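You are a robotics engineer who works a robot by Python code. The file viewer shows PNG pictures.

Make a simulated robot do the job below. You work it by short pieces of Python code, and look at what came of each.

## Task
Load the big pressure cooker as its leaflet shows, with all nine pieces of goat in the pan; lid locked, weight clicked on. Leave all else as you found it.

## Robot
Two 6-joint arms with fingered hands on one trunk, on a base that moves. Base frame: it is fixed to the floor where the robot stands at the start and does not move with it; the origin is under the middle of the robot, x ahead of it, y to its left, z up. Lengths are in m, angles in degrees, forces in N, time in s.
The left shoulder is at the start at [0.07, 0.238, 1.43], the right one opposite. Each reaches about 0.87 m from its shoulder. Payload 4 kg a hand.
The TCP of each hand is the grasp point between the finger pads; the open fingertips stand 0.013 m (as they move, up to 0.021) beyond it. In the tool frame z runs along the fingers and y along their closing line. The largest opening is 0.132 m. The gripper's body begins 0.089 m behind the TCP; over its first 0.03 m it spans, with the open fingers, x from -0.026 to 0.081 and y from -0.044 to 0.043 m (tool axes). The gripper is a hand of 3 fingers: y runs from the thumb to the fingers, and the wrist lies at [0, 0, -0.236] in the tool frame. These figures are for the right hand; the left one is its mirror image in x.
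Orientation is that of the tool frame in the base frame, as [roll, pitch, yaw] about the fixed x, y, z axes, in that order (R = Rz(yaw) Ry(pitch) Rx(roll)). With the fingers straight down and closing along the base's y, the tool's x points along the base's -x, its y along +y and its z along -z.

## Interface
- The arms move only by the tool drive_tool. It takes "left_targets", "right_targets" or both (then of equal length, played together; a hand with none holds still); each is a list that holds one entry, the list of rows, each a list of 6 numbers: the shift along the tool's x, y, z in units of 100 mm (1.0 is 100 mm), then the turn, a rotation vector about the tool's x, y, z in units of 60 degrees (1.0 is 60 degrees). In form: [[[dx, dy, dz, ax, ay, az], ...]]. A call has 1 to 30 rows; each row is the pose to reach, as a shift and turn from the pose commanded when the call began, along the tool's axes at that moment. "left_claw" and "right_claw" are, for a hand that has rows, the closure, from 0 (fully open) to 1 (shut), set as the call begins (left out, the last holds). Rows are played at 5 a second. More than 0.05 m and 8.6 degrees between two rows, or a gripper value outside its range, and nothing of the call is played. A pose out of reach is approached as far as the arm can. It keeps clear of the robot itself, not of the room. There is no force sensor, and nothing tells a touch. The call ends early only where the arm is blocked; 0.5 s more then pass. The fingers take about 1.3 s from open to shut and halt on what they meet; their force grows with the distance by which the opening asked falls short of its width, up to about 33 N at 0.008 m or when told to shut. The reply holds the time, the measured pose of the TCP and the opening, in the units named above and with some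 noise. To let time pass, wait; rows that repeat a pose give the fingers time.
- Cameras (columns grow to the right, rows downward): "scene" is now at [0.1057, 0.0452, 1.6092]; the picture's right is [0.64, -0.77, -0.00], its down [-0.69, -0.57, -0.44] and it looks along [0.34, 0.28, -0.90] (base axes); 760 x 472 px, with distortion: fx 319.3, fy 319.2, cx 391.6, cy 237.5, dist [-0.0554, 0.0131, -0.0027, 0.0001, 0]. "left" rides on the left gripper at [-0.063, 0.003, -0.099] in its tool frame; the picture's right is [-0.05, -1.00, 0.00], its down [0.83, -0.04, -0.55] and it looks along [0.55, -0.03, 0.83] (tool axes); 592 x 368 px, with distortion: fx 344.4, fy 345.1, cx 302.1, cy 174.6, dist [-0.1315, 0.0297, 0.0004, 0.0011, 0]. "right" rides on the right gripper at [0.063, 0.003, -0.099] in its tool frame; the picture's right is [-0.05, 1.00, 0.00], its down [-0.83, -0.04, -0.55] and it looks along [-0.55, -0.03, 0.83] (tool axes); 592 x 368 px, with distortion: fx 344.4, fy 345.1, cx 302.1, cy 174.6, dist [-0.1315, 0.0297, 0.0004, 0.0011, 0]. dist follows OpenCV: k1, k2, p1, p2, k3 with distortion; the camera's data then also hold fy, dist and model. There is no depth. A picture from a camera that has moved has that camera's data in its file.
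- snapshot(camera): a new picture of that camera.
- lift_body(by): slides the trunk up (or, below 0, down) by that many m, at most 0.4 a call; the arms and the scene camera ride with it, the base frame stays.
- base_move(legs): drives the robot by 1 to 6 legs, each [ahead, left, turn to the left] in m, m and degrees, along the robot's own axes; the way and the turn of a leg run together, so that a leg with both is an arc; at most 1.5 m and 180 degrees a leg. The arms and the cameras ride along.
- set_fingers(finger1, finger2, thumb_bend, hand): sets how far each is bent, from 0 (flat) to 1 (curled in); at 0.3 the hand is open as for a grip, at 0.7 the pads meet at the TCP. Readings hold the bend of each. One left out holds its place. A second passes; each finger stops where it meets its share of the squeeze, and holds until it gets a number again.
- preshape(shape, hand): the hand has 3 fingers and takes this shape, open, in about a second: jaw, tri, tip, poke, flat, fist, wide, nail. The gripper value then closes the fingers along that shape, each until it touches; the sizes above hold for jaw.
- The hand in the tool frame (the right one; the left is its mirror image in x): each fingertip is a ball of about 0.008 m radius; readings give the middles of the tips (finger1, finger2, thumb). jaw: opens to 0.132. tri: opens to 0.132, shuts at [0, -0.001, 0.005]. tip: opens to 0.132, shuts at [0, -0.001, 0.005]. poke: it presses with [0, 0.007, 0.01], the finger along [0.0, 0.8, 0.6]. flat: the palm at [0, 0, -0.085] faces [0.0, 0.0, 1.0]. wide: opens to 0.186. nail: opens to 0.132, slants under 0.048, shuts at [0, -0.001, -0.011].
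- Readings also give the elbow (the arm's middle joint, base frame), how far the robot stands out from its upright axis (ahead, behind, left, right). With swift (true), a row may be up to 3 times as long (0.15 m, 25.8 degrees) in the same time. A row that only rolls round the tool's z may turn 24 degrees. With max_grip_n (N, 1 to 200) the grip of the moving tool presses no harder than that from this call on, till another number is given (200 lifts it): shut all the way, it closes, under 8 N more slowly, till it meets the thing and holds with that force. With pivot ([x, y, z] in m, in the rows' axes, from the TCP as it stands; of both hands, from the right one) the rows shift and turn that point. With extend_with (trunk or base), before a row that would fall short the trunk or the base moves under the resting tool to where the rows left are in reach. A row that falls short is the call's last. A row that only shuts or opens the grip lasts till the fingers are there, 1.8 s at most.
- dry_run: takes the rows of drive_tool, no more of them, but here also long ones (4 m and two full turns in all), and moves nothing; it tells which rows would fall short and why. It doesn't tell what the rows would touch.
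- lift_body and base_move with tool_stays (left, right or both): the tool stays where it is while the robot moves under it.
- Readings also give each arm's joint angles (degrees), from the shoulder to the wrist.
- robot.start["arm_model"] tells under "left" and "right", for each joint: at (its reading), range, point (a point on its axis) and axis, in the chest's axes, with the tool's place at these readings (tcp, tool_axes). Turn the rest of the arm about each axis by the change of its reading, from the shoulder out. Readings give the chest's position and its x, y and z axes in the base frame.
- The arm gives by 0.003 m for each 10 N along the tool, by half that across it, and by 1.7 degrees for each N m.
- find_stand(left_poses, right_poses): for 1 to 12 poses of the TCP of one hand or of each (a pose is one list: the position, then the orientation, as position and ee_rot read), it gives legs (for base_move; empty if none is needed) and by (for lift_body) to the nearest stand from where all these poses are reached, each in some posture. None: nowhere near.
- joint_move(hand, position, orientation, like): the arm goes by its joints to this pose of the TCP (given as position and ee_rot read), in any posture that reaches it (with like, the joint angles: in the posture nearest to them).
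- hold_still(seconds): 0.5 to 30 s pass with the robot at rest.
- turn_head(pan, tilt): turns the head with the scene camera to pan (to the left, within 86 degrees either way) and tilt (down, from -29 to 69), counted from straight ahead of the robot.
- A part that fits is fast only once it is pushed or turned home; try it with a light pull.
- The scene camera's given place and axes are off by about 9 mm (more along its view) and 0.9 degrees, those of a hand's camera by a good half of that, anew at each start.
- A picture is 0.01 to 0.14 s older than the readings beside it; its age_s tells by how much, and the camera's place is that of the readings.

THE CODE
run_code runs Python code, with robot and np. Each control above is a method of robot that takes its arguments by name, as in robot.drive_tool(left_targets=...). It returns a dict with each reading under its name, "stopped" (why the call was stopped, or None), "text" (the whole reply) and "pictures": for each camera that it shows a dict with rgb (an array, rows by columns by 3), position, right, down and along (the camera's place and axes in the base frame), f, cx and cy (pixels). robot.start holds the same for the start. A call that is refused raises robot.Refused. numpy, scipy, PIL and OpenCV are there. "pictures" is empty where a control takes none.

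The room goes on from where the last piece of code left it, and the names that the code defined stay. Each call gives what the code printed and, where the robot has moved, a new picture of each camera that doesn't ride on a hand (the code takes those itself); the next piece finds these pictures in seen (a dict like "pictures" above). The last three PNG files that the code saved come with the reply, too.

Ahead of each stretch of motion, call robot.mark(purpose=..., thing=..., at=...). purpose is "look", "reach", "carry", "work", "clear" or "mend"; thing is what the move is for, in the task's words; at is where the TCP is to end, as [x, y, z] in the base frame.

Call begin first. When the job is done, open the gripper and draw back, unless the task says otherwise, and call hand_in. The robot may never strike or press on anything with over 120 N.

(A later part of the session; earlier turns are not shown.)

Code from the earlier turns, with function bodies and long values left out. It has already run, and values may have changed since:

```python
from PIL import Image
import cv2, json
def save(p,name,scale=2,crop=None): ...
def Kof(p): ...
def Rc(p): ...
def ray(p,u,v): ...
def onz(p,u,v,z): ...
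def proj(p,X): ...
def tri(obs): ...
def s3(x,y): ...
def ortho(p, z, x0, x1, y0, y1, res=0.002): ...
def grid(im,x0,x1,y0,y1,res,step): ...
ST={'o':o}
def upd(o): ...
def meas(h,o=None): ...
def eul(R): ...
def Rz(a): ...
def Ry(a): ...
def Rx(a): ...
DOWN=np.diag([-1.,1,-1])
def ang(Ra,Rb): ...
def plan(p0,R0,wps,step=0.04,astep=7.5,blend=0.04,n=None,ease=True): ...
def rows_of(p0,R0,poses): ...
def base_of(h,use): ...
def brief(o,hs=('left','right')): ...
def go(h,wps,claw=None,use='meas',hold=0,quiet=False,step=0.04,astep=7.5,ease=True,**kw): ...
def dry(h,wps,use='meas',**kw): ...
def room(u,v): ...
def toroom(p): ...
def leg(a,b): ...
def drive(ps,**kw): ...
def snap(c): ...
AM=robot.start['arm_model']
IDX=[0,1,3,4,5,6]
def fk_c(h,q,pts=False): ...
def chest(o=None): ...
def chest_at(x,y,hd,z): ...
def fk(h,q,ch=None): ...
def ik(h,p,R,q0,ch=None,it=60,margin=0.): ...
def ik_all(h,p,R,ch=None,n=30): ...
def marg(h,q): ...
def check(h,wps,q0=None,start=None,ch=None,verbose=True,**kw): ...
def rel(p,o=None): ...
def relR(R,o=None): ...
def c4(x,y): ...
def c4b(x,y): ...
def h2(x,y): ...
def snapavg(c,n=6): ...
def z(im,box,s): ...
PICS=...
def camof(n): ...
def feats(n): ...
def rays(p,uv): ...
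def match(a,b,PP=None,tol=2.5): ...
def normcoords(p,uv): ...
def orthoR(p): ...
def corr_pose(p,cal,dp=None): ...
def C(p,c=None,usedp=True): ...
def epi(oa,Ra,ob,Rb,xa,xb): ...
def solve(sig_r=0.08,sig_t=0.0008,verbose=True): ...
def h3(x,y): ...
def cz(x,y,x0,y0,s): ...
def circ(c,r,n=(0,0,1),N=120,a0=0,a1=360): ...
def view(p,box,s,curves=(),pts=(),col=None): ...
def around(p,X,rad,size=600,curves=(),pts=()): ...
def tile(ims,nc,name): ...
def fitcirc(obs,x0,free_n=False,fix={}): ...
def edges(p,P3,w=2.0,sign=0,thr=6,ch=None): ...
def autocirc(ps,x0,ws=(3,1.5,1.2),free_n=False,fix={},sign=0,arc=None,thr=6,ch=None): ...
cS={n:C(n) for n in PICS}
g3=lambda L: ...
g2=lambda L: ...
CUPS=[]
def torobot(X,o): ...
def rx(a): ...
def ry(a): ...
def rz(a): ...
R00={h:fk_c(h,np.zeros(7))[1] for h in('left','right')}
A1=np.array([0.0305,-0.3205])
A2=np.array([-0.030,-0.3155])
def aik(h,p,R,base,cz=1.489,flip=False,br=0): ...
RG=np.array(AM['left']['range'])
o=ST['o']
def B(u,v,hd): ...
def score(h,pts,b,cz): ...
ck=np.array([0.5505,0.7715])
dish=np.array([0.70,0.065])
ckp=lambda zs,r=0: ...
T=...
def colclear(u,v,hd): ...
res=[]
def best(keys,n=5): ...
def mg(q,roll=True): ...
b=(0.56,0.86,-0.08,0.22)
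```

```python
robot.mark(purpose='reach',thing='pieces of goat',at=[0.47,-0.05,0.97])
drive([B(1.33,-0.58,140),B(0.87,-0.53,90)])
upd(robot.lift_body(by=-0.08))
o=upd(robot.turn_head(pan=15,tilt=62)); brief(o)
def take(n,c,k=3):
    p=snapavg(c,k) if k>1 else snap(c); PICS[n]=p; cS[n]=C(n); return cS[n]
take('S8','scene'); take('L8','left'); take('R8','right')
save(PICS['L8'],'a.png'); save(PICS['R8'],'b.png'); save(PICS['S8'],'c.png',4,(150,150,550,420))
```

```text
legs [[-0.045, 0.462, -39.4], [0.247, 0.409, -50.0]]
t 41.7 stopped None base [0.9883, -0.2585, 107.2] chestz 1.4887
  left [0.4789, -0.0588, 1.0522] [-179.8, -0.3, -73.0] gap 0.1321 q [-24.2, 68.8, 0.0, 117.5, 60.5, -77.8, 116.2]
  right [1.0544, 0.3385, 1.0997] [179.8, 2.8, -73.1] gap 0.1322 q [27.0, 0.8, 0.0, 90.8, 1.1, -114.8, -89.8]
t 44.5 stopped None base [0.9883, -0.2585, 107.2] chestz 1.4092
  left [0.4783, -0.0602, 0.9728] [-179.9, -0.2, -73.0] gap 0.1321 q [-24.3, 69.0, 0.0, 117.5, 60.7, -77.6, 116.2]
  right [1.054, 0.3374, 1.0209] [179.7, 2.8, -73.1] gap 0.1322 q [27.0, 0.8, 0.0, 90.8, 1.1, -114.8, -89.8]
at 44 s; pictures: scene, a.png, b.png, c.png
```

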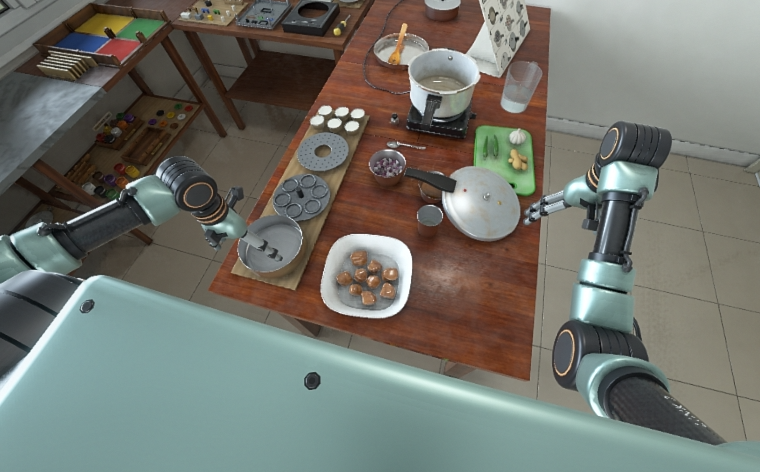

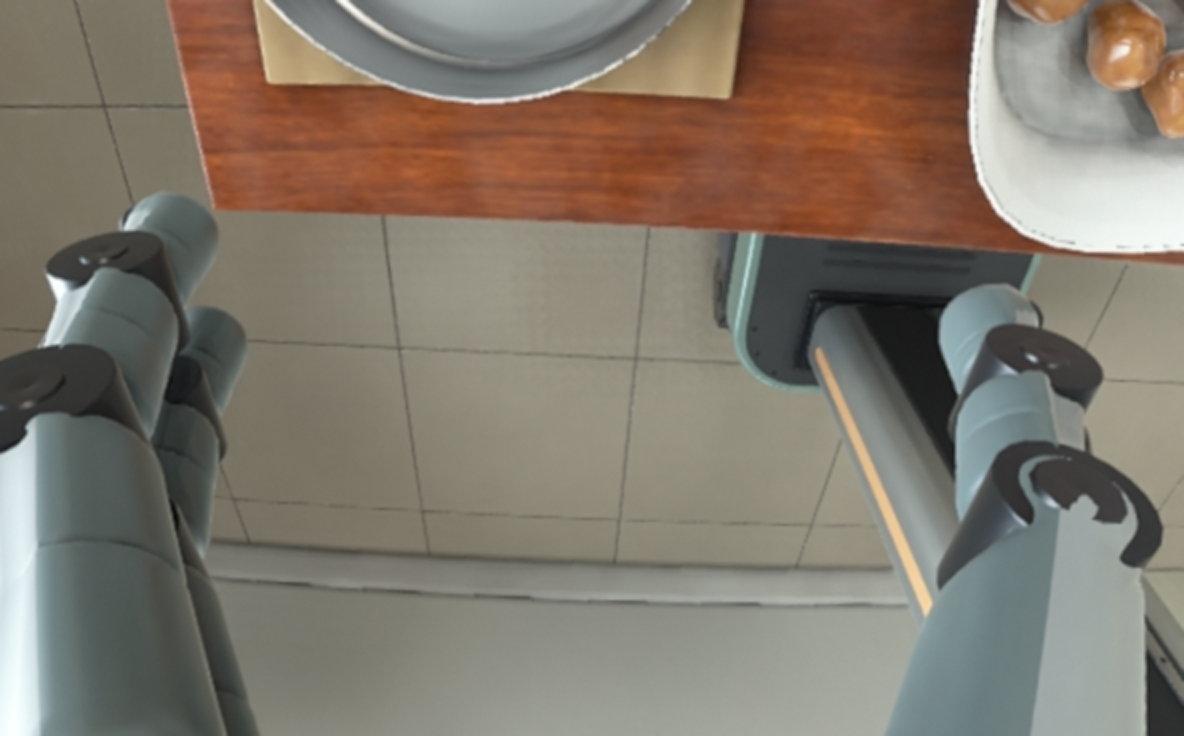

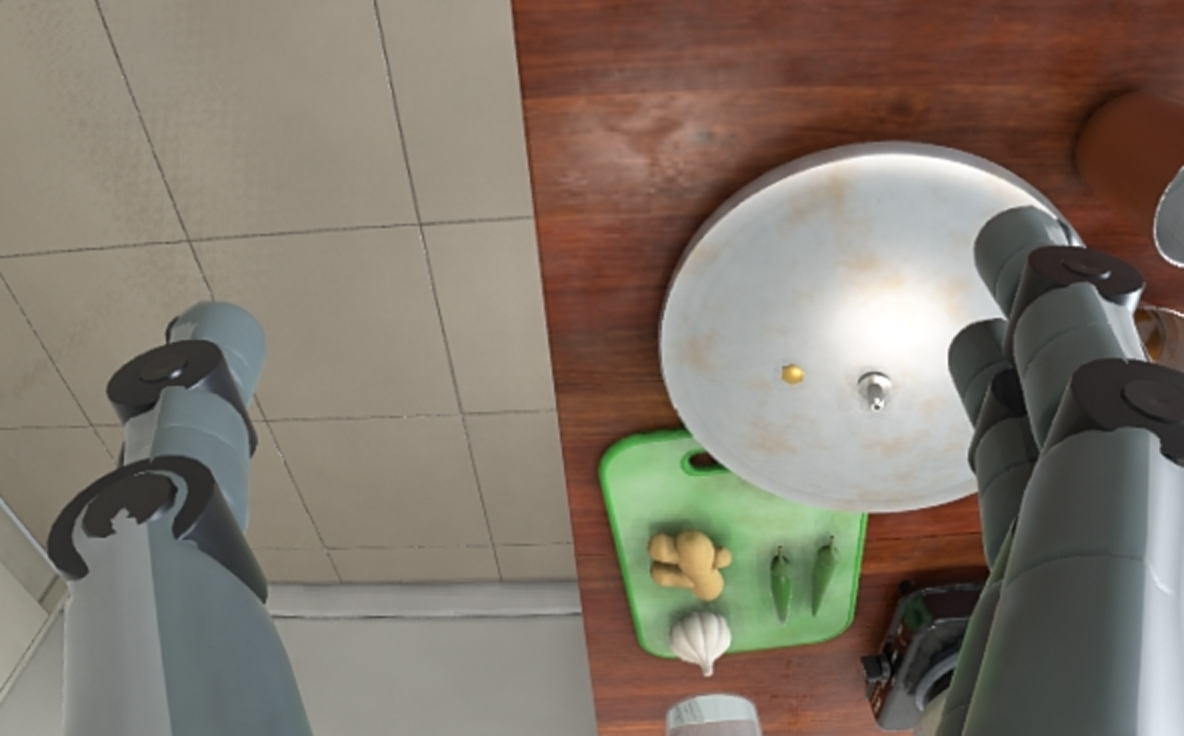

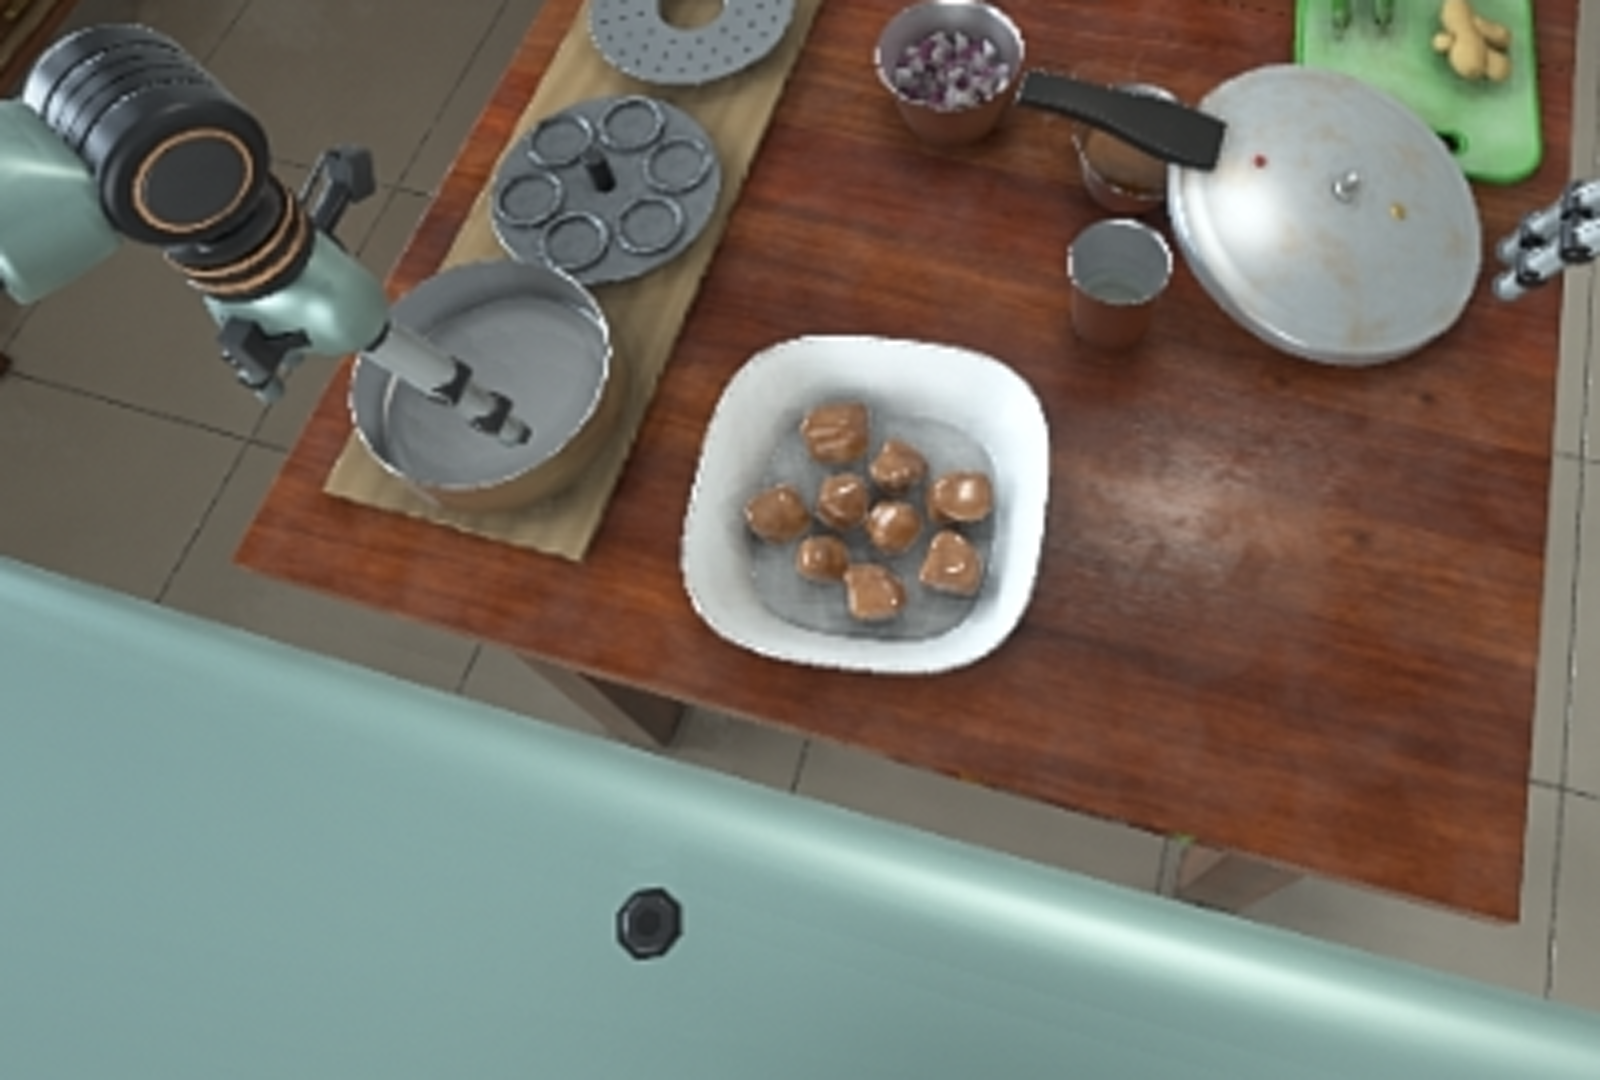

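```python
S8=snapavg('scene',8); PICS['S8']=S8; cS['S8']=C('S8')
Xw=onz(cS['S8'],395,122,0.76); print(Xw,toroom(Xw))
tile([around(cS[n],Xw,0.1,600) for n in('S8','S4','S5','S0','S1','S2')],3,'a.png')
b=(0.56,0.86,-0.08,0.22)
Image.fromarray(grid(ortho(cS['S8'],0.778,*b,0.0003),*b,0.0003,0.05)).save('b.png')
print('dish rim',tri([(cS['S8'],*cz(866,335,150,150,4)),(cS['R7'],*h3(1177,500))]))
for zz in(0.80,0.815,0.83):
    print(zz,toroom(onz(cS['S8'],*cz(900,340,150,150,4),zz)),toroom(onz(cS['S8'],*cz(850,668,150,150,4),zz)),'|',toroom(onz(cS['S7'],*cz(680,490,300,150,5),zz)),toroom(onz(cS['S7'],*cz(320,460,300,150,5),zz)),'|',toroom(onz(cS['L8'],*h2(1120,251),zz)),toroom(onz(cS['L8'],*h2(970,80),zz)),toroom(onz(cS['R7'],*h3(1177,500),zz)),toroom(onz(cS['R7'],*h3(1330,681),zz)))
```

```text
[0.4278 0.6557 0.76  ] [0.5982 0.5051]
dish rim (array([0.6328, 0.184 , 0.7882]), [0.0148, 0.0148])
0.8 [0.6738 0.0006] [ 0.712  -0.2362] | [0.7049 0.0035] [ 0.6753 -0.2424] | [ 0.6914 -0.25  ] [ 0.5902 -0.1824] [ 0.6836 -0.0071] [ 0.556  -0.1048]
0.815 [ 0.6772 -0.0071] [ 0.7147 -0.2395] | [0.7152 0.0012] [ 0.6861 -0.2405] | [ 0.6776 -0.2435] [ 0.582  -0.1797] [ 0.6943 -0.0027] [ 0.5716 -0.0968]
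0.83 [ 0.6806 -0.0148] [ 0.7174 -0.2428] | [ 0.7255 -0.001 ] [ 0.6969 -0.2386] | [ 0.6637 -0.237 ] [ 0.5737 -0.1769] [0.7051 0.0016] [ 0.5871 -0.0887]
at 44 s; pictures: a.png, b.png
```

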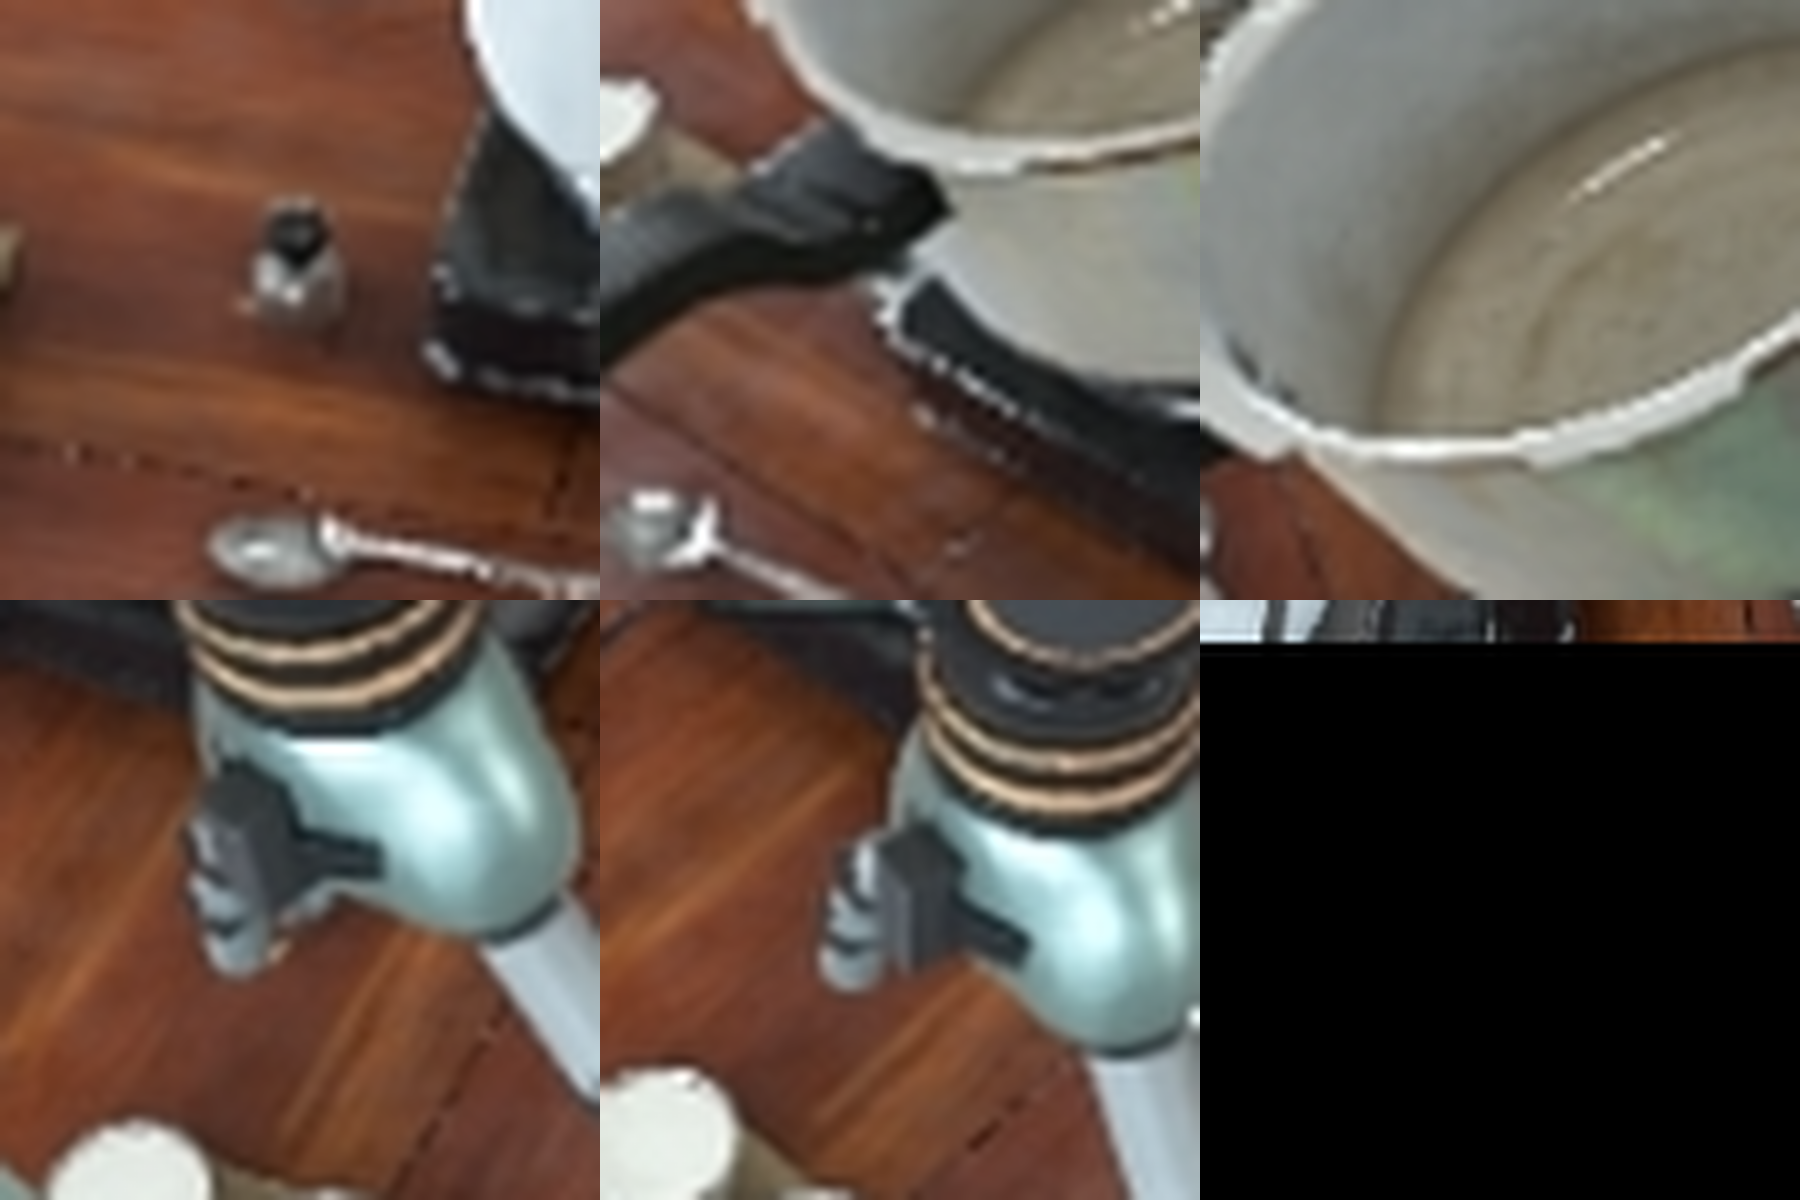

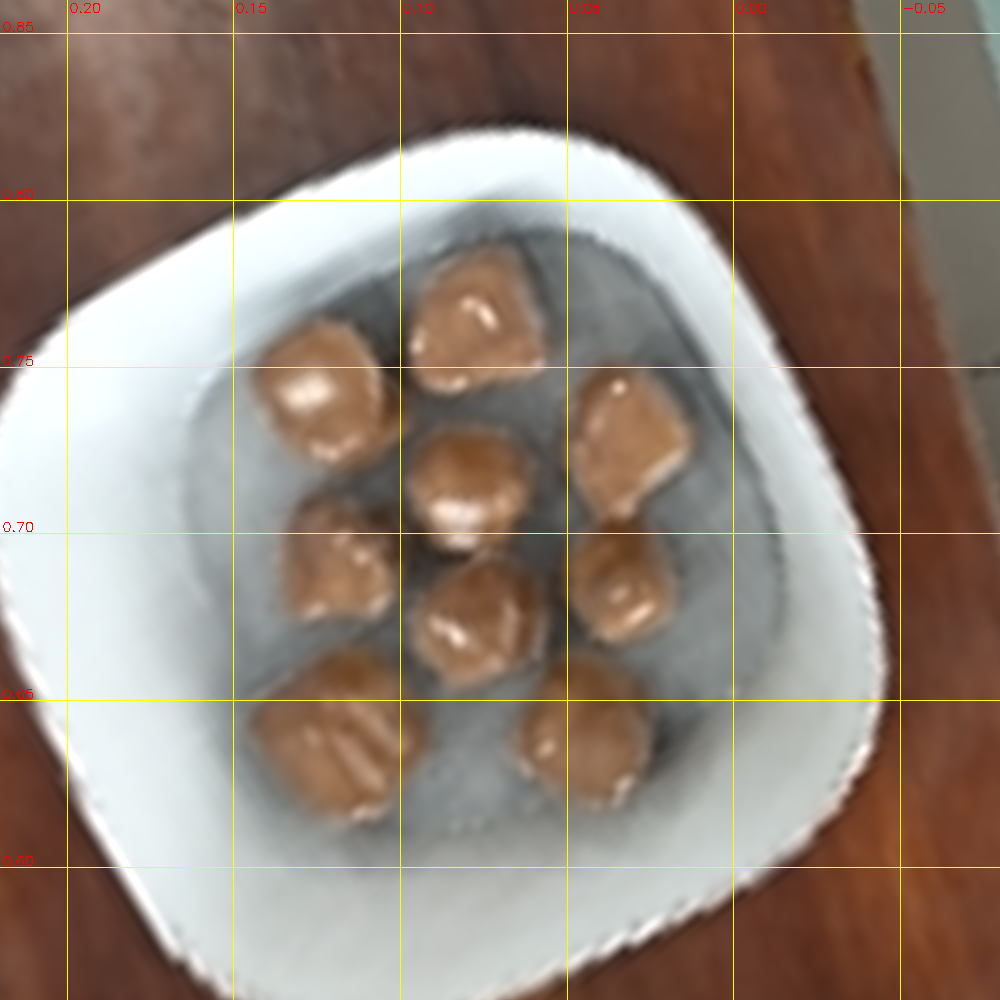

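```python
from scipy import ndimage as ndi
DB=(0.56,0.86,-0.08,0.22); DR=0.0005
def px2w(r,c,b=DB,res=DR): return np.array([b[1]-r*res,b[3]-c*res]).T
def w2px(P,b=DB,res=DR): P=np.atleast_2d(P); return np.c_[(b[3]-P[:,1])/res,(b[1]-P[:,0])/res]
def segment(p,seeds,zz=0.777,b=DB,rmax=0.03):
    im=ortho(p,zz,*b,DR); f=im.astype(int); m=((f[...,0]-f[...,2])>28)
    m=ndi.binary_fill_holes(ndi.binary_closing(m,iterations=3)); m=ndi.binary_opening(m,iterations=4)
    rr,cc=np.indices(m.shape); W=np.stack([b[1]-rr*DR,b[3]-cc*DR],-1); ks=list(seeds)
    D=np.array([np.linalg.norm(W-seeds[k],axis=-1) for k in ks]); lab=D.argmin(0); out={}
    for i,k in enumerate(ks):
        mk=m&(lab==i)&(D[i]<rmax); mk=ndi.binary_opening(mk,iterations=6)
        if mk.sum()<300: out[k]=None; continue
        pts=W[mk].astype(np.float32); hull=cv2.convexHull(pts)[:,0].astype(float); out[k]=dict(c=pts.mean(0).astype(float),hull=hull,area=mk.sum()*DR*DR)
    return out,im
seeds={1:(0.763,0.077),2:(0.742,0.123),3:(0.729,0.032),4:(0.714,0.080),5:(0.692,0.119),6:(0.685,0.034),7:(0.674,0.077),8:(0.639,0.119),9:(0.640,0.044)}
G,im=segment(cS['S8'],seeds)
DC=room(0.691,-0.122)   # dish centre
def dishclear(P,zz):
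    d=toroom(P)-np.array([0.691,-0.122]); n=3.6; rr=(abs(d[0])**n+abs(d[1])**n)**(1/n)
    return np.interp(zz,[0.76,0.768,0.812],[0.080,0.090,0.116])-rr
def hdist(h,P): return -cv2.pointPolygonTest((h*1000).astype(np.float32),(float(P[0]*1000),float(P[1]*1000)),True)/1000
def grasp_opts(k,G,psis=range(-70,140,5),extra=0.006):
    g=G[k]; out=[]
    for ps in psis:
        ey=np.array([-np.sin(np.radians(ps)),np.cos(np.radians(ps))]); ex=np.array([ey[1],-ey[0]])
        t=(g['hull']-g['c'])@ey; w=t.max()-t.min(); c=g['c']+ey*(t.max()+t.min())/2
        hh=w/2+extra+0.008; tips=[c+ey*hh+ex*0.012,c+ey*hh-ex*0.012,c-ey*hh]
        cl=min([hdist(G[j]['hull'],P)-0.008 for j in G if j!=k and G[j] is not None for P in tips]+[0.02])
        dc=min(min(dishclear(P,0.772)-0.008 for P in tips),min(dishclear(P+ey*s*0.012,0.812)-0.011 for P,s in zip(tips,(1,1,-1))))
        out.append((min(cl,dc+0.002,0.004)-0.25*w,ps,c,w,cl,dc))
    return sorted(out,key=lambda x:-x[0])
for k in G: print(k,G[k]['c'],round(np.sqrt(G[k]['area']/np.pi)*2,4))
GG=dict(G); order=[]
while GG:
    bb=max(((grasp_opts(k,GG,range(-30,100,5))[0],k) for k in GG),key=lambda x:min(x[0][4],x[0][5],0.004)); (s,ps,c,w,cl,dc),k=bb
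    print(k,'psi',ps,c,'w %.3f cl %.4f dish %.4f'%(w,cl,dc)); order.append((k,ps,c,w)); GG.pop(k)
v=im.copy()
for k in G: cv2.polylines(v,[w2px(G[k]['hull']).astype(np.int32)],True,(0,255,0),1); cv2.putText(v,str(k),tuple(w2px(G[k]['c'])[0].astype(int)),0,0.6,(0,0,255),2)
Image.fromarray(cv2.resize(v,None,fx=1.6,fy=1.6)).save('a.png')
```

```text
1 [0.7613 0.0779] 0.0415
2 [0.7406 0.121 ] 0.0434
3 [0.7286 0.0335] 0.0395
4 [0.713  0.0795] 0.0385
5 [0.6911 0.1182] 0.0371
6 [0.6862 0.0349] 0.0357
7 [0.6738 0.0763] 0.0394
8 [0.6396 0.117 ] 0.0492
9 [0.6407 0.0449] 0.0421
9 psi 30 [0.6406 0.0451] w 0.042 cl 0.0028 dish 0.0001
8 psi -30 [0.6401 0.118 ] w 0.050 cl 0.0064 dish -0.0023
7 psi 50 [0.6736 0.0765] w 0.041 cl -0.0008 dish 0.0308
5 psi -20 [0.6909 0.1176] w 0.037 cl 0.0064 dish 0.0150
6 psi 30 [0.6859 0.0355] w 0.032 cl 0.0060 dish 0.0138
3 psi 85 [0.7287 0.0335] w 0.044 cl 0.0098 dish 0.0102
4 psi 35 [0.7129 0.0796] w 0.039 cl 0.0070 dish 0.0437
2 psi 70 [0.7414 0.1207] w 0.042 cl 0.0067 dish 0.0024
1 psi 20 [0.7605 0.08  ] w 0.042 cl 0.0200 dish 0.0128
at 44 s; pictures: a.png
```

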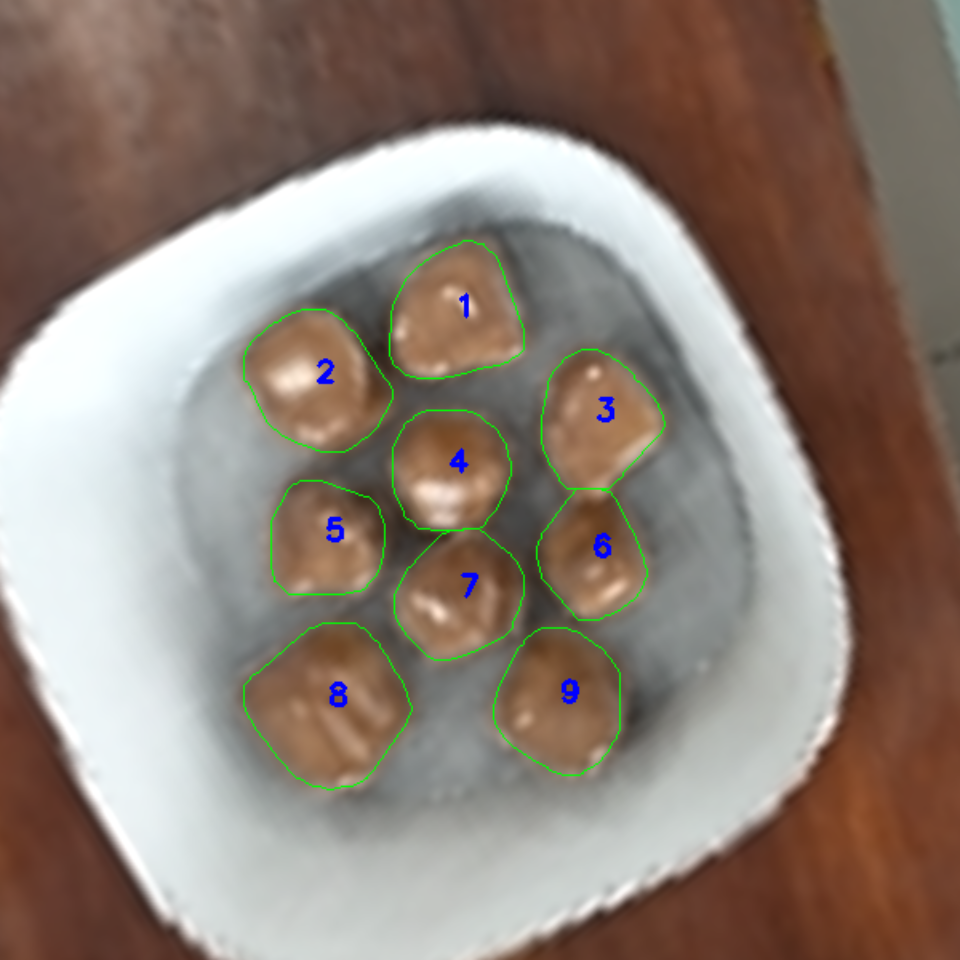

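```python
def D(ps): return Rz(ps)@DOWN
def safe(h,w,use='meas',**kw):
    ok,q,mm=check(h,w,**kw); p0,R0=base_of(h,use); ps=plan(p0,R0,w,**{k:v for k,v in kw.items() if k in('step','astep')})
    t=robot.dry_run(**{h+'_targets':[rows_of(p0,R0,ps[:30])]})['text'].split('\n')[0]
    good='every row' in t
    if not good: print('DRY:',t)
    return good
w=[((0.6406,0.0451,0.85),D(28))]
if safe('left',w):
    robot.mark(purpose='reach',thing='piece of goat',at=[0.6406,0.0451,0.775])
    o=go('left',w,claw=0.59,astep=8.4); print(o['left_fingertips'],o['left_bend'])
    take('L9','left'); take('S9','scene')
    gc=[np.c_[G[k]['hull'],np.full(len(G[k]['hull']),0.777)] for k in G]
    p,R=meas('left'); tips=[p+R@np.array(t) for t in o['left_fingertips']]
    Image.fromarray(view(cS['L9'],np.array([0,0,592,368]),2.5,gc,tips)).save('a.png')
    Image.fromarray(around(cS['S9'],p+[0,0,0.05],0.17,1000,[],tips)).save('b.png')
```

```text
rows 13 worst 0.0001 margin 14.3 maxjump 9.9 q_end [ -5.   1.   0. 100.   1. -95.  11.]
t 47.5 stopped None base [0.9883, -0.2585, 107.2] chestz 1.4093
  left [0.6419, 0.0423, 0.8514] [-179.8, -0.2, -152.1] gap 0.0537 q [-5.3, 0.2, 0.0, 100.9, 0.0, -95.7, 10.9]
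[[-0.0119, 0.0347, 0.0044], [0.0124, 0.0346, 0.0052], [-0.0001, -0.0365, 0.0048]] [0.54, 0.54, 0.54]
at 48 s; pictures: scene, a.png, b.png
```

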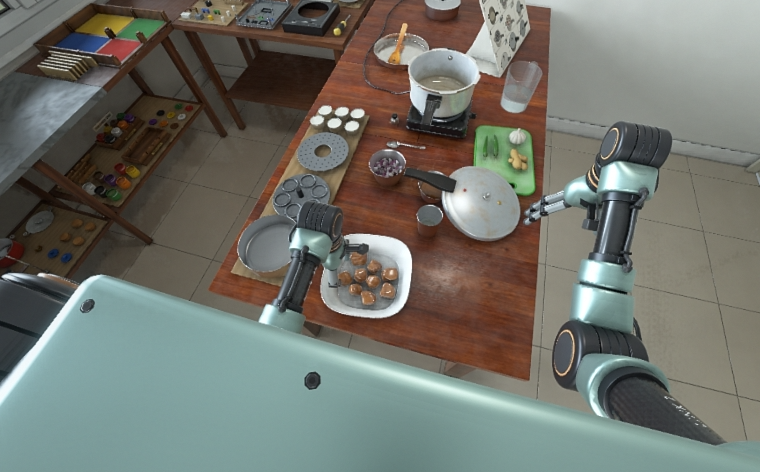

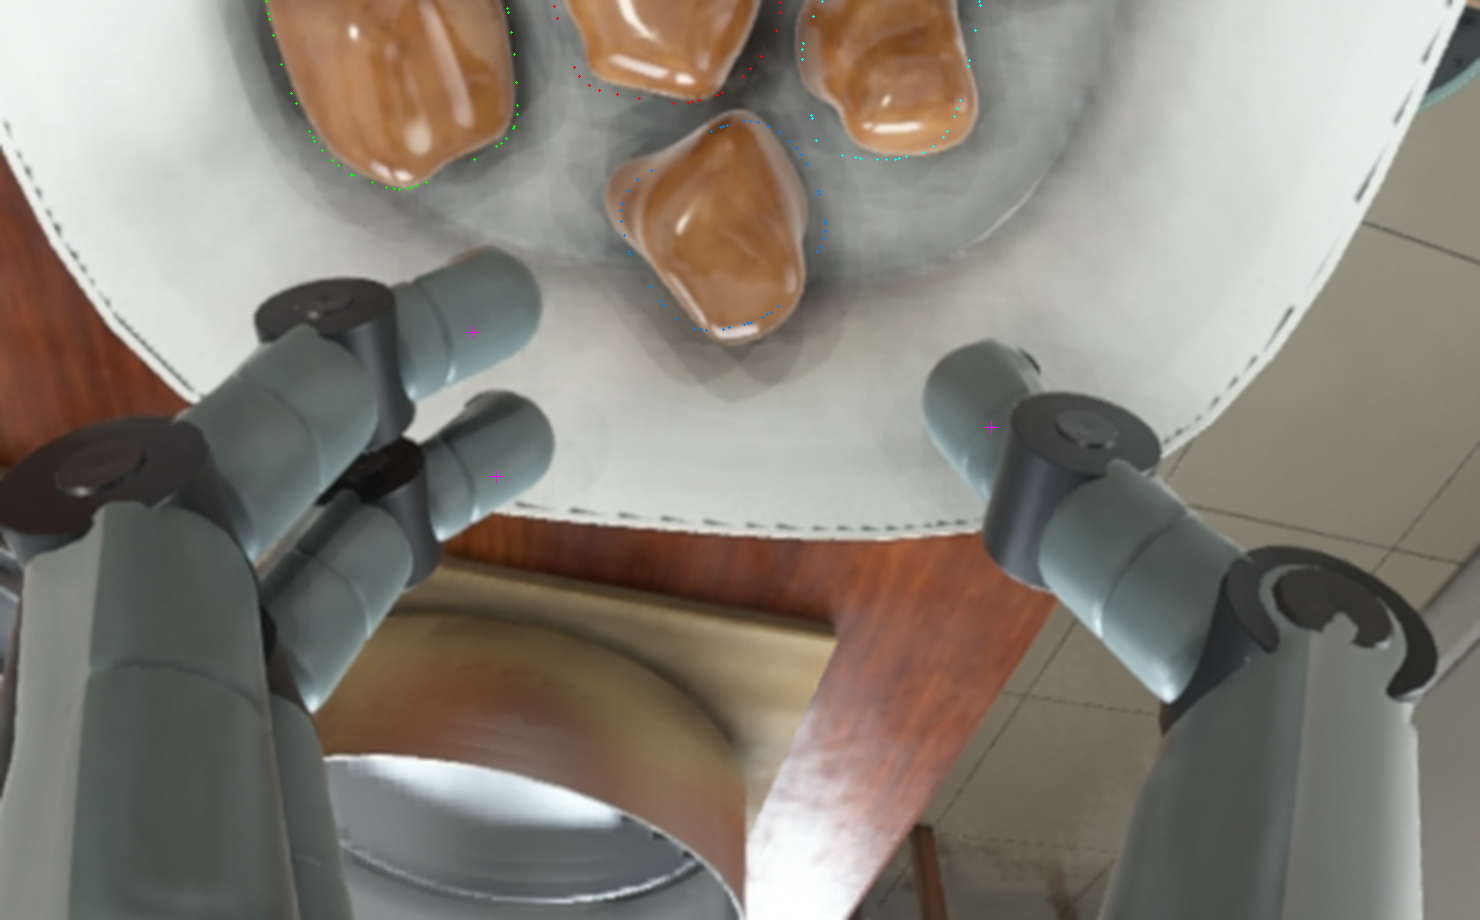

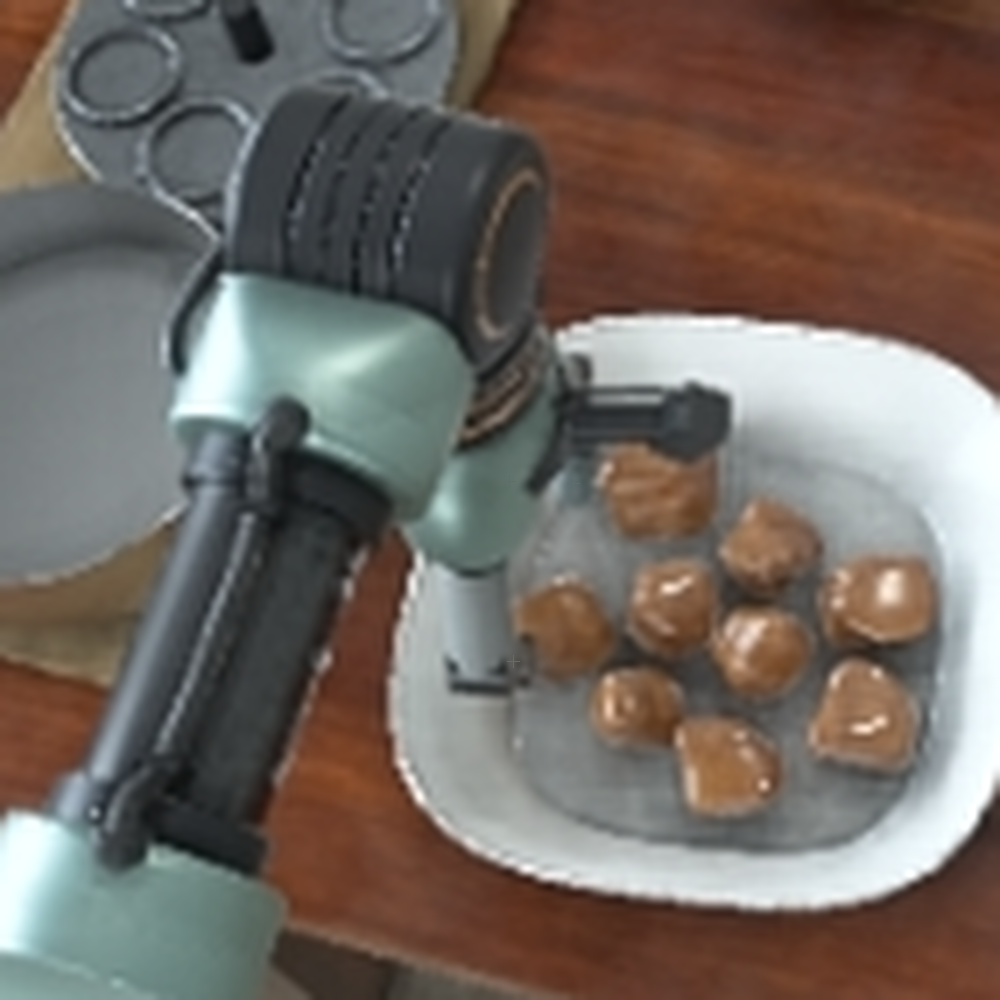

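```python
def toolcam(p,h):
    """corrected picture p expressed in the tool frame"""
    tp,tR=meas(h,p['o']); q=dict(p); q['position']=tR.T@(p['position']-tp)
    for k in('right','down','along'): q[k]=tR.T@p[k]
    return q
def onx(q,u,v,x): o_,r=ray(q,u,v); return o_+r*(x-o_[0])/r[0]
for n in('L8','L9'): q=toolcam(PICS[n],'left'); print(n,q['position'],q['along'])
q8=toolcam(cS['L8'],'left'); q9=toolcam(cS['L9'],'left'); qr=toolcam(cS['R8'],'right')
c25=lambda x,y:cz(x,y,0,0,2.5)
print('0.59: f DIP',onx(q9,*c25(325,302),-0.0215),'f PIP',onx(q9,*c25(100,468),-0.023),'f tip',onx(q9,*c25(484,303),-0.012),'f2 tip',onx(q9,*c25(503,440),0.012))
print('      t DIP',onx(q9,*c25(1087,428),-0.0095),'t PIP',onx(q9,*c25(1332,607),-0.011),'t tip',onx(q9,*c25(978,395),0))
print('open: f DIP',onx(q8,*h2(105,256),-0.0215),'f PIP',onx(q8,*h2(25,385),-0.023),'f tip',onx(q8,*h2(170,238),-0.012))
print('      t DIP',onx(q8,*h2(1043,350),-0.0095),'t PIP',onx(q8,*h2(1078,487),-0.011),'t tip',onx(q8,*h2(986,328),0))
def ball(c,r,q):
    d=np.array(c)-q['position']; return circ(c,r,d/np.linalg.norm(d),N=40)
ims=[]
for q,h in((q8,'left'),(q9,'left'),(qr,'right')):
    ims.append(view(q,np.array([0,60,592,300]),2.6,[ball(t,0.008,q) for t in q['o'][h+'_fingertips']]))
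Image.fromarray(np.vstack(ims)).save('a.png')
```

```text
L8 [-0.0611  0.0016 -0.0999] [ 0.555  -0.0316  0.8312]
L9 [-0.0643  0.0031 -0.0972] [ 0.5532 -0.0302  0.8325]
0.59: f DIP [-0.0215  0.0478 -0.0077] f PIP [-0.023   0.0527 -0.0424] f tip [-0.012   0.0355  0.0128] f2 tip [0.012  0.0356 0.014 ]
      t DIP [-0.0095 -0.0435 -0.0089] t PIP [-0.011  -0.0577 -0.0409] t tip [ 0.     -0.0366  0.0138]
open: f DIP [-0.0215  0.0617 -0.0226] f PIP [-0.023   0.0514 -0.0515] f tip [-0.012   0.0689  0.0023]
      t DIP [-0.0095 -0.0705 -0.0169] t PIP [-0.011  -0.0571 -0.0474] t tip [-0.     -0.0751  0.0044]
at 48 s; pictures: a.png
```

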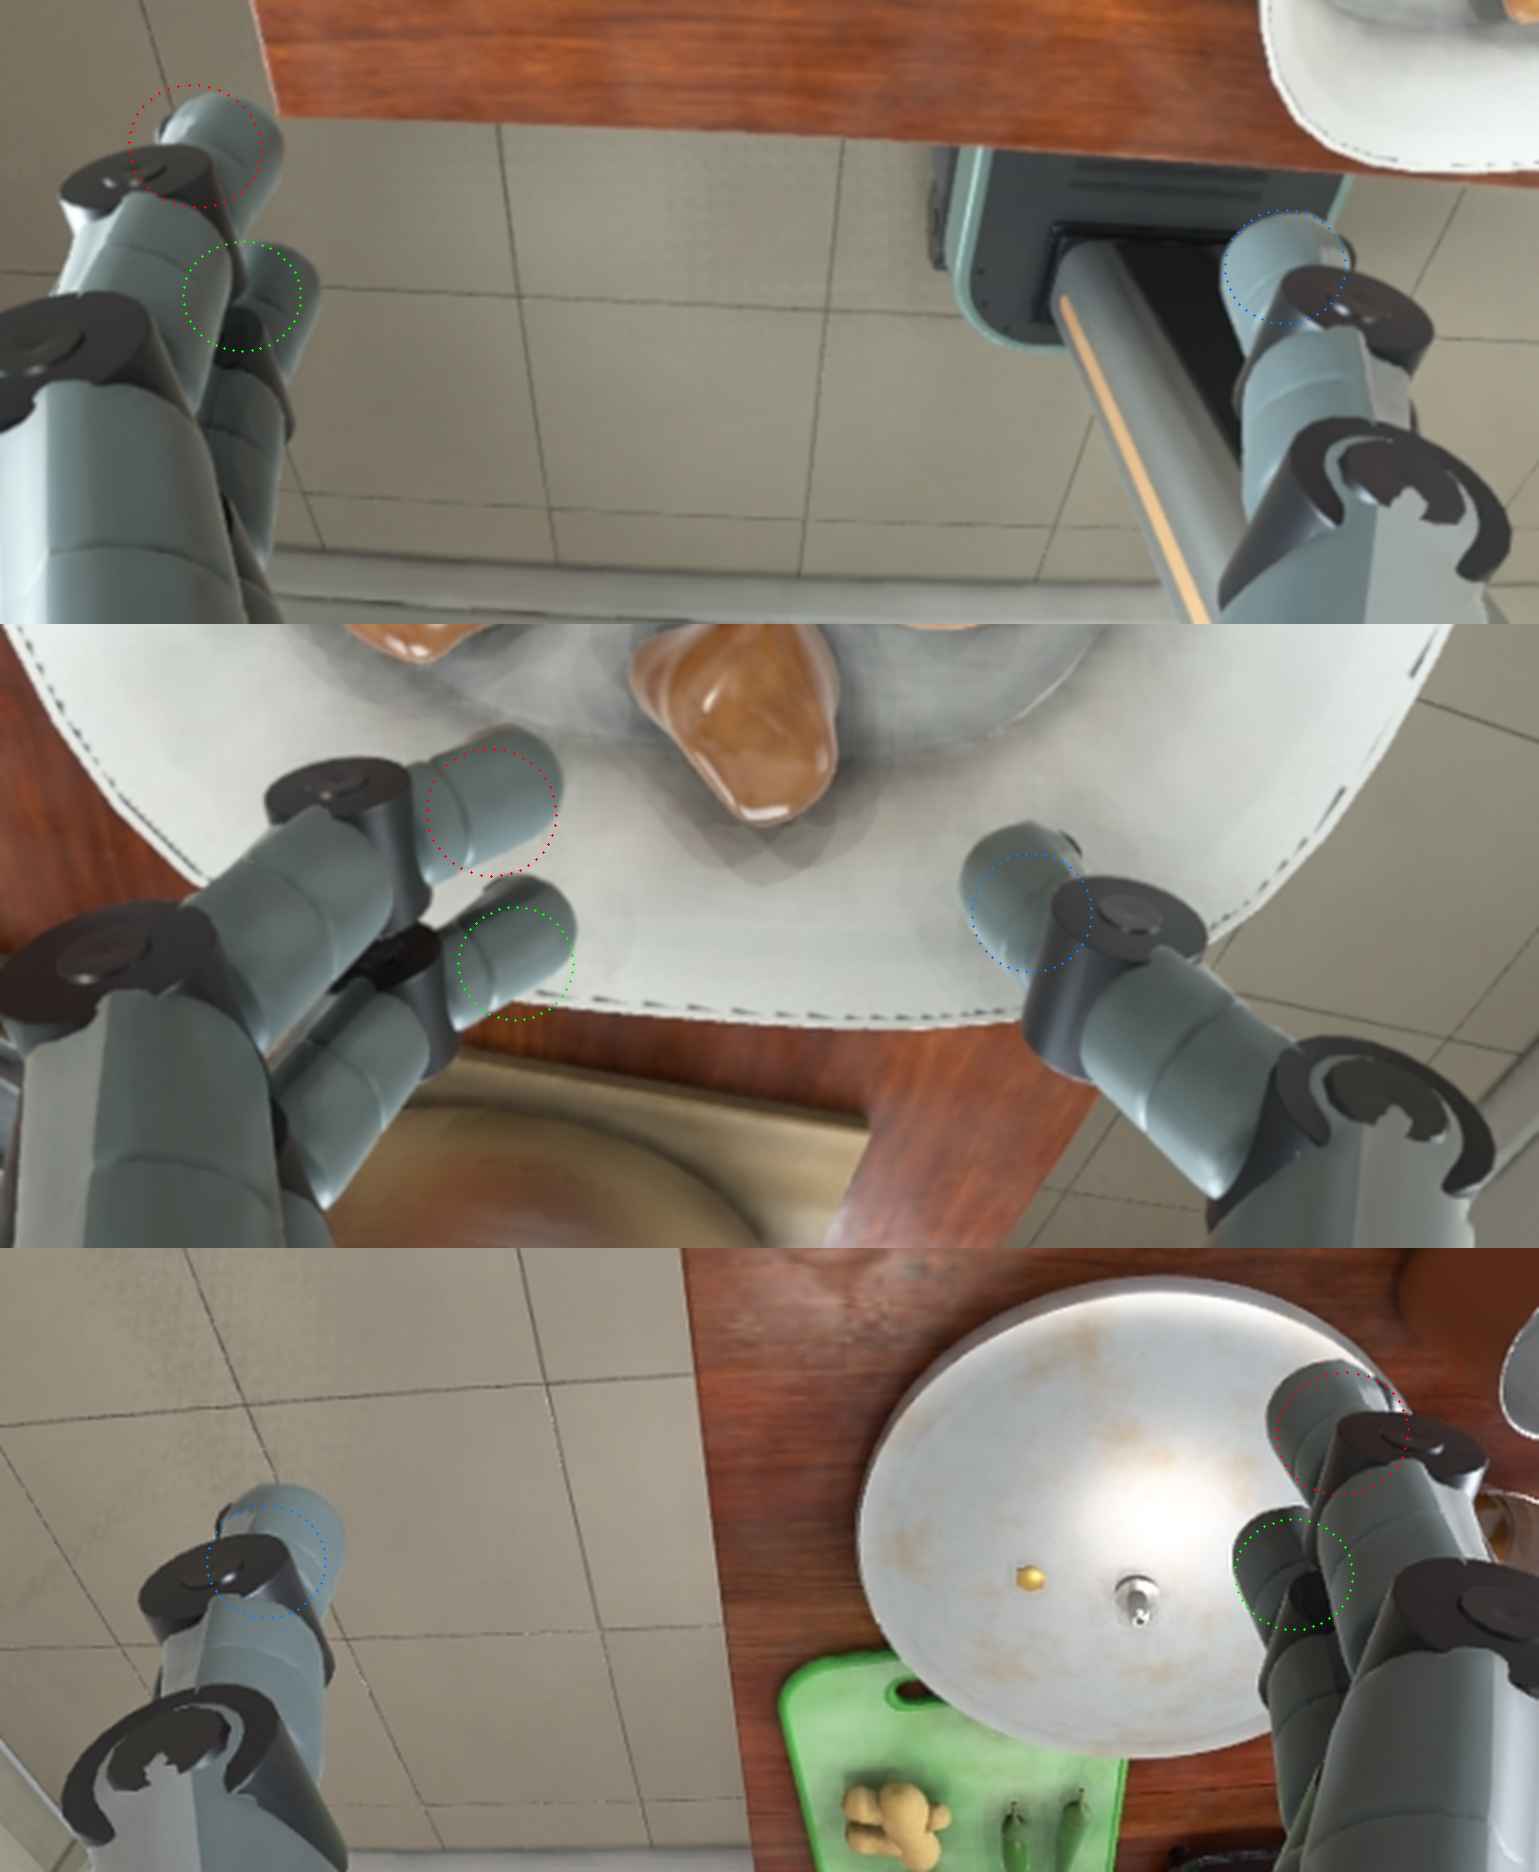

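```python
ps=[snap('left') for i in range(8)]
print(np.array([np.r_[p['position'],p['along'],p['right']] for p in ps]))
print(robot.snapshot(camera='left')['text'])
for n in PICS:
    p=PICS[n]
    if n[0] in 'LR' and 'o' in p:
        h='left' if n[0]=='L' else 'right'; q=toolcam(p,h); tp,tR=fk(h,p['o'][h+'_joint angles'],chest(p['o'])); print(n,q['position'],q['along'],q['right'],'| fk',tR.T@(p['position']-tp))
for i in range(3):
    t=robot.dry_run(left_targets=[[[0,0,0,0,0,0]]]); print(t['text'], list(t.keys()))
```

```text
[[ 0.6974  0.0756  0.9484 -0.476  -0.2895 -0.8305  0.513  -0.8584  0.0051]
 [ 0.6974  0.0756  0.9484 -0.476  -0.2895 -0.8305  0.513  -0.8584  0.0051]
 [ 0.6974  0.0756  0.9484 -0.476  -0.2895 -0.8305  0.513  -0.8584  0.0051]
 [ 0.6974  0.0756  0.9484 -0.476  -0.2895 -0.8305  0.513  -0.8584  0.0051]
 [ 0.6974  0.0756  0.9484 -0.476  -0.2895 -0.8305  0.513  -0.8584  0.0051]
 [ 0.6974  0.0756  0.9484 -0.476  -0.2895 -0.8305  0.513  -0.8584  0.0051]
 [ 0.6974  0.0756  0.9484 -0.476  -0.2895 -0.8305  0.513  -0.8584  0.0051]
 [ 0.6974  0.0756  0.9484 -0.476  -0.2895 -0.8305  0.513  -0.8584  0.0051]]
taken
L3 [-0.063   0.0025 -0.0984] [ 0.554  -0.0282  0.832 ] [-0.0522 -0.9986  0.001 ] | fk [-0.0666  0.0029 -0.0974]
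L4 [-0.0621  0.0027 -0.0995] [ 0.5539 -0.0284  0.832 ] [-0.0505 -0.9988 -0.0004] | fk [-0.0637  0.004  -0.0984]
L5 [-0.0608  0.0045 -0.0999] [ 0.5563 -0.0279  0.8306] [-0.0494 -0.9988 -0.0005] | fk [-0.0628  0.0048 -0.099 ]
L6 [-0.0614  0.0025 -0.1003] [ 0.5541 -0.0303  0.8318] [-0.0547 -0.9986  0.0002] | fk [-0.0639  0.0036 -0.0983]
L7 [-0.0629  0.0036 -0.0999] [ 0.5542 -0.0287  0.8319] [-0.0539 -0.9985  0.0014] | fk [-0.0648  0.0046 -0.0979]
R3 [ 0.0628  0.0019 -0.0996] [-0.5555 -0.0289  0.831 ] [-0.0518  0.9987  0.0001] | fk [ 0.0593  0.0031 -0.0975]
R4 [ 0.0647  0.0044 -0.1003] [-0.5556 -0.0274  0.831 ] [-0.0536  0.9986 -0.003 ] | fk [ 0.0612  0.0046 -0.098 ]
R5 [ 0.0631  0.0024 -0.0979] [-0.5544 -0.0269  0.8318] [-0.0511  0.9987 -0.0018] | fk [ 0.0616  0.0026 -0.0966]
R6 [ 0.0631  0.0028 -0.0976] [-0.5555 -0.0289  0.831 ] [-0.0529  0.9986 -0.0007] | fk [ 0.0614  0.0038 -0.0969]
R7 [ 0.0624  0.0035 -0.0981] [-0.556  -0.0302  0.8306] [-0.0537  0.9986  0.0004] | fk [ 0.0602  0.0042 -0.0974]
L8 [-0.0611  0.0016 -0.0999] [ 0.555  -0.0316  0.8312] [-0.0522 -0.9986 -0.0029] | fk [-0.0636  0.0032 -0.0982]
R8 [ 0.0631  0.0036 -0.0984] [-0.5561 -0.031   0.8306] [-0.0512  0.9987  0.0029] | fk [ 0.0607  0.005  -0.0971]
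L9 [-0.0643  0.0031 -0.0972] [ 0.5532 -0.0302  0.8325] [-0.0517 -0.9987 -0.0018] | fk [-0.063   0.0057 -0.0961]
every row is in reach
left fingertips at the last pose, as now bent (base frame): [[0.637, 0.081, 0.846], [0.615, 0.069, 0.846], [0.659, 0.012, 0.847]] ['stopped', 'text', 'every row is in reach', 'left fingertips at the last pose, as now bent (base frame)', 'pictures']
every row is in reach
left fingertips at the last pose, as now bent (base frame): [[0.637, 0.081, 0.846], [0.615, 0.069, 0.846], [0.659, 0.012, 0.847]] ['stopped', 'text', 'every row is in reach', 'left fingertips at the last pose, as now bent (base frame)', 'pictures']
every row is in reach
left fingertips at the last pose, as now bent (base frame): [[0.637, 0.081, 0.846], [0.615, 0.069, 0.846], [0.659, 0.012, 0.847]] ['stopped', 'text', 'every row is in reach', 'left fingertips at the last pose, as now bent (base frame)', 'pictures']
at 48 s; pictures: scene
```

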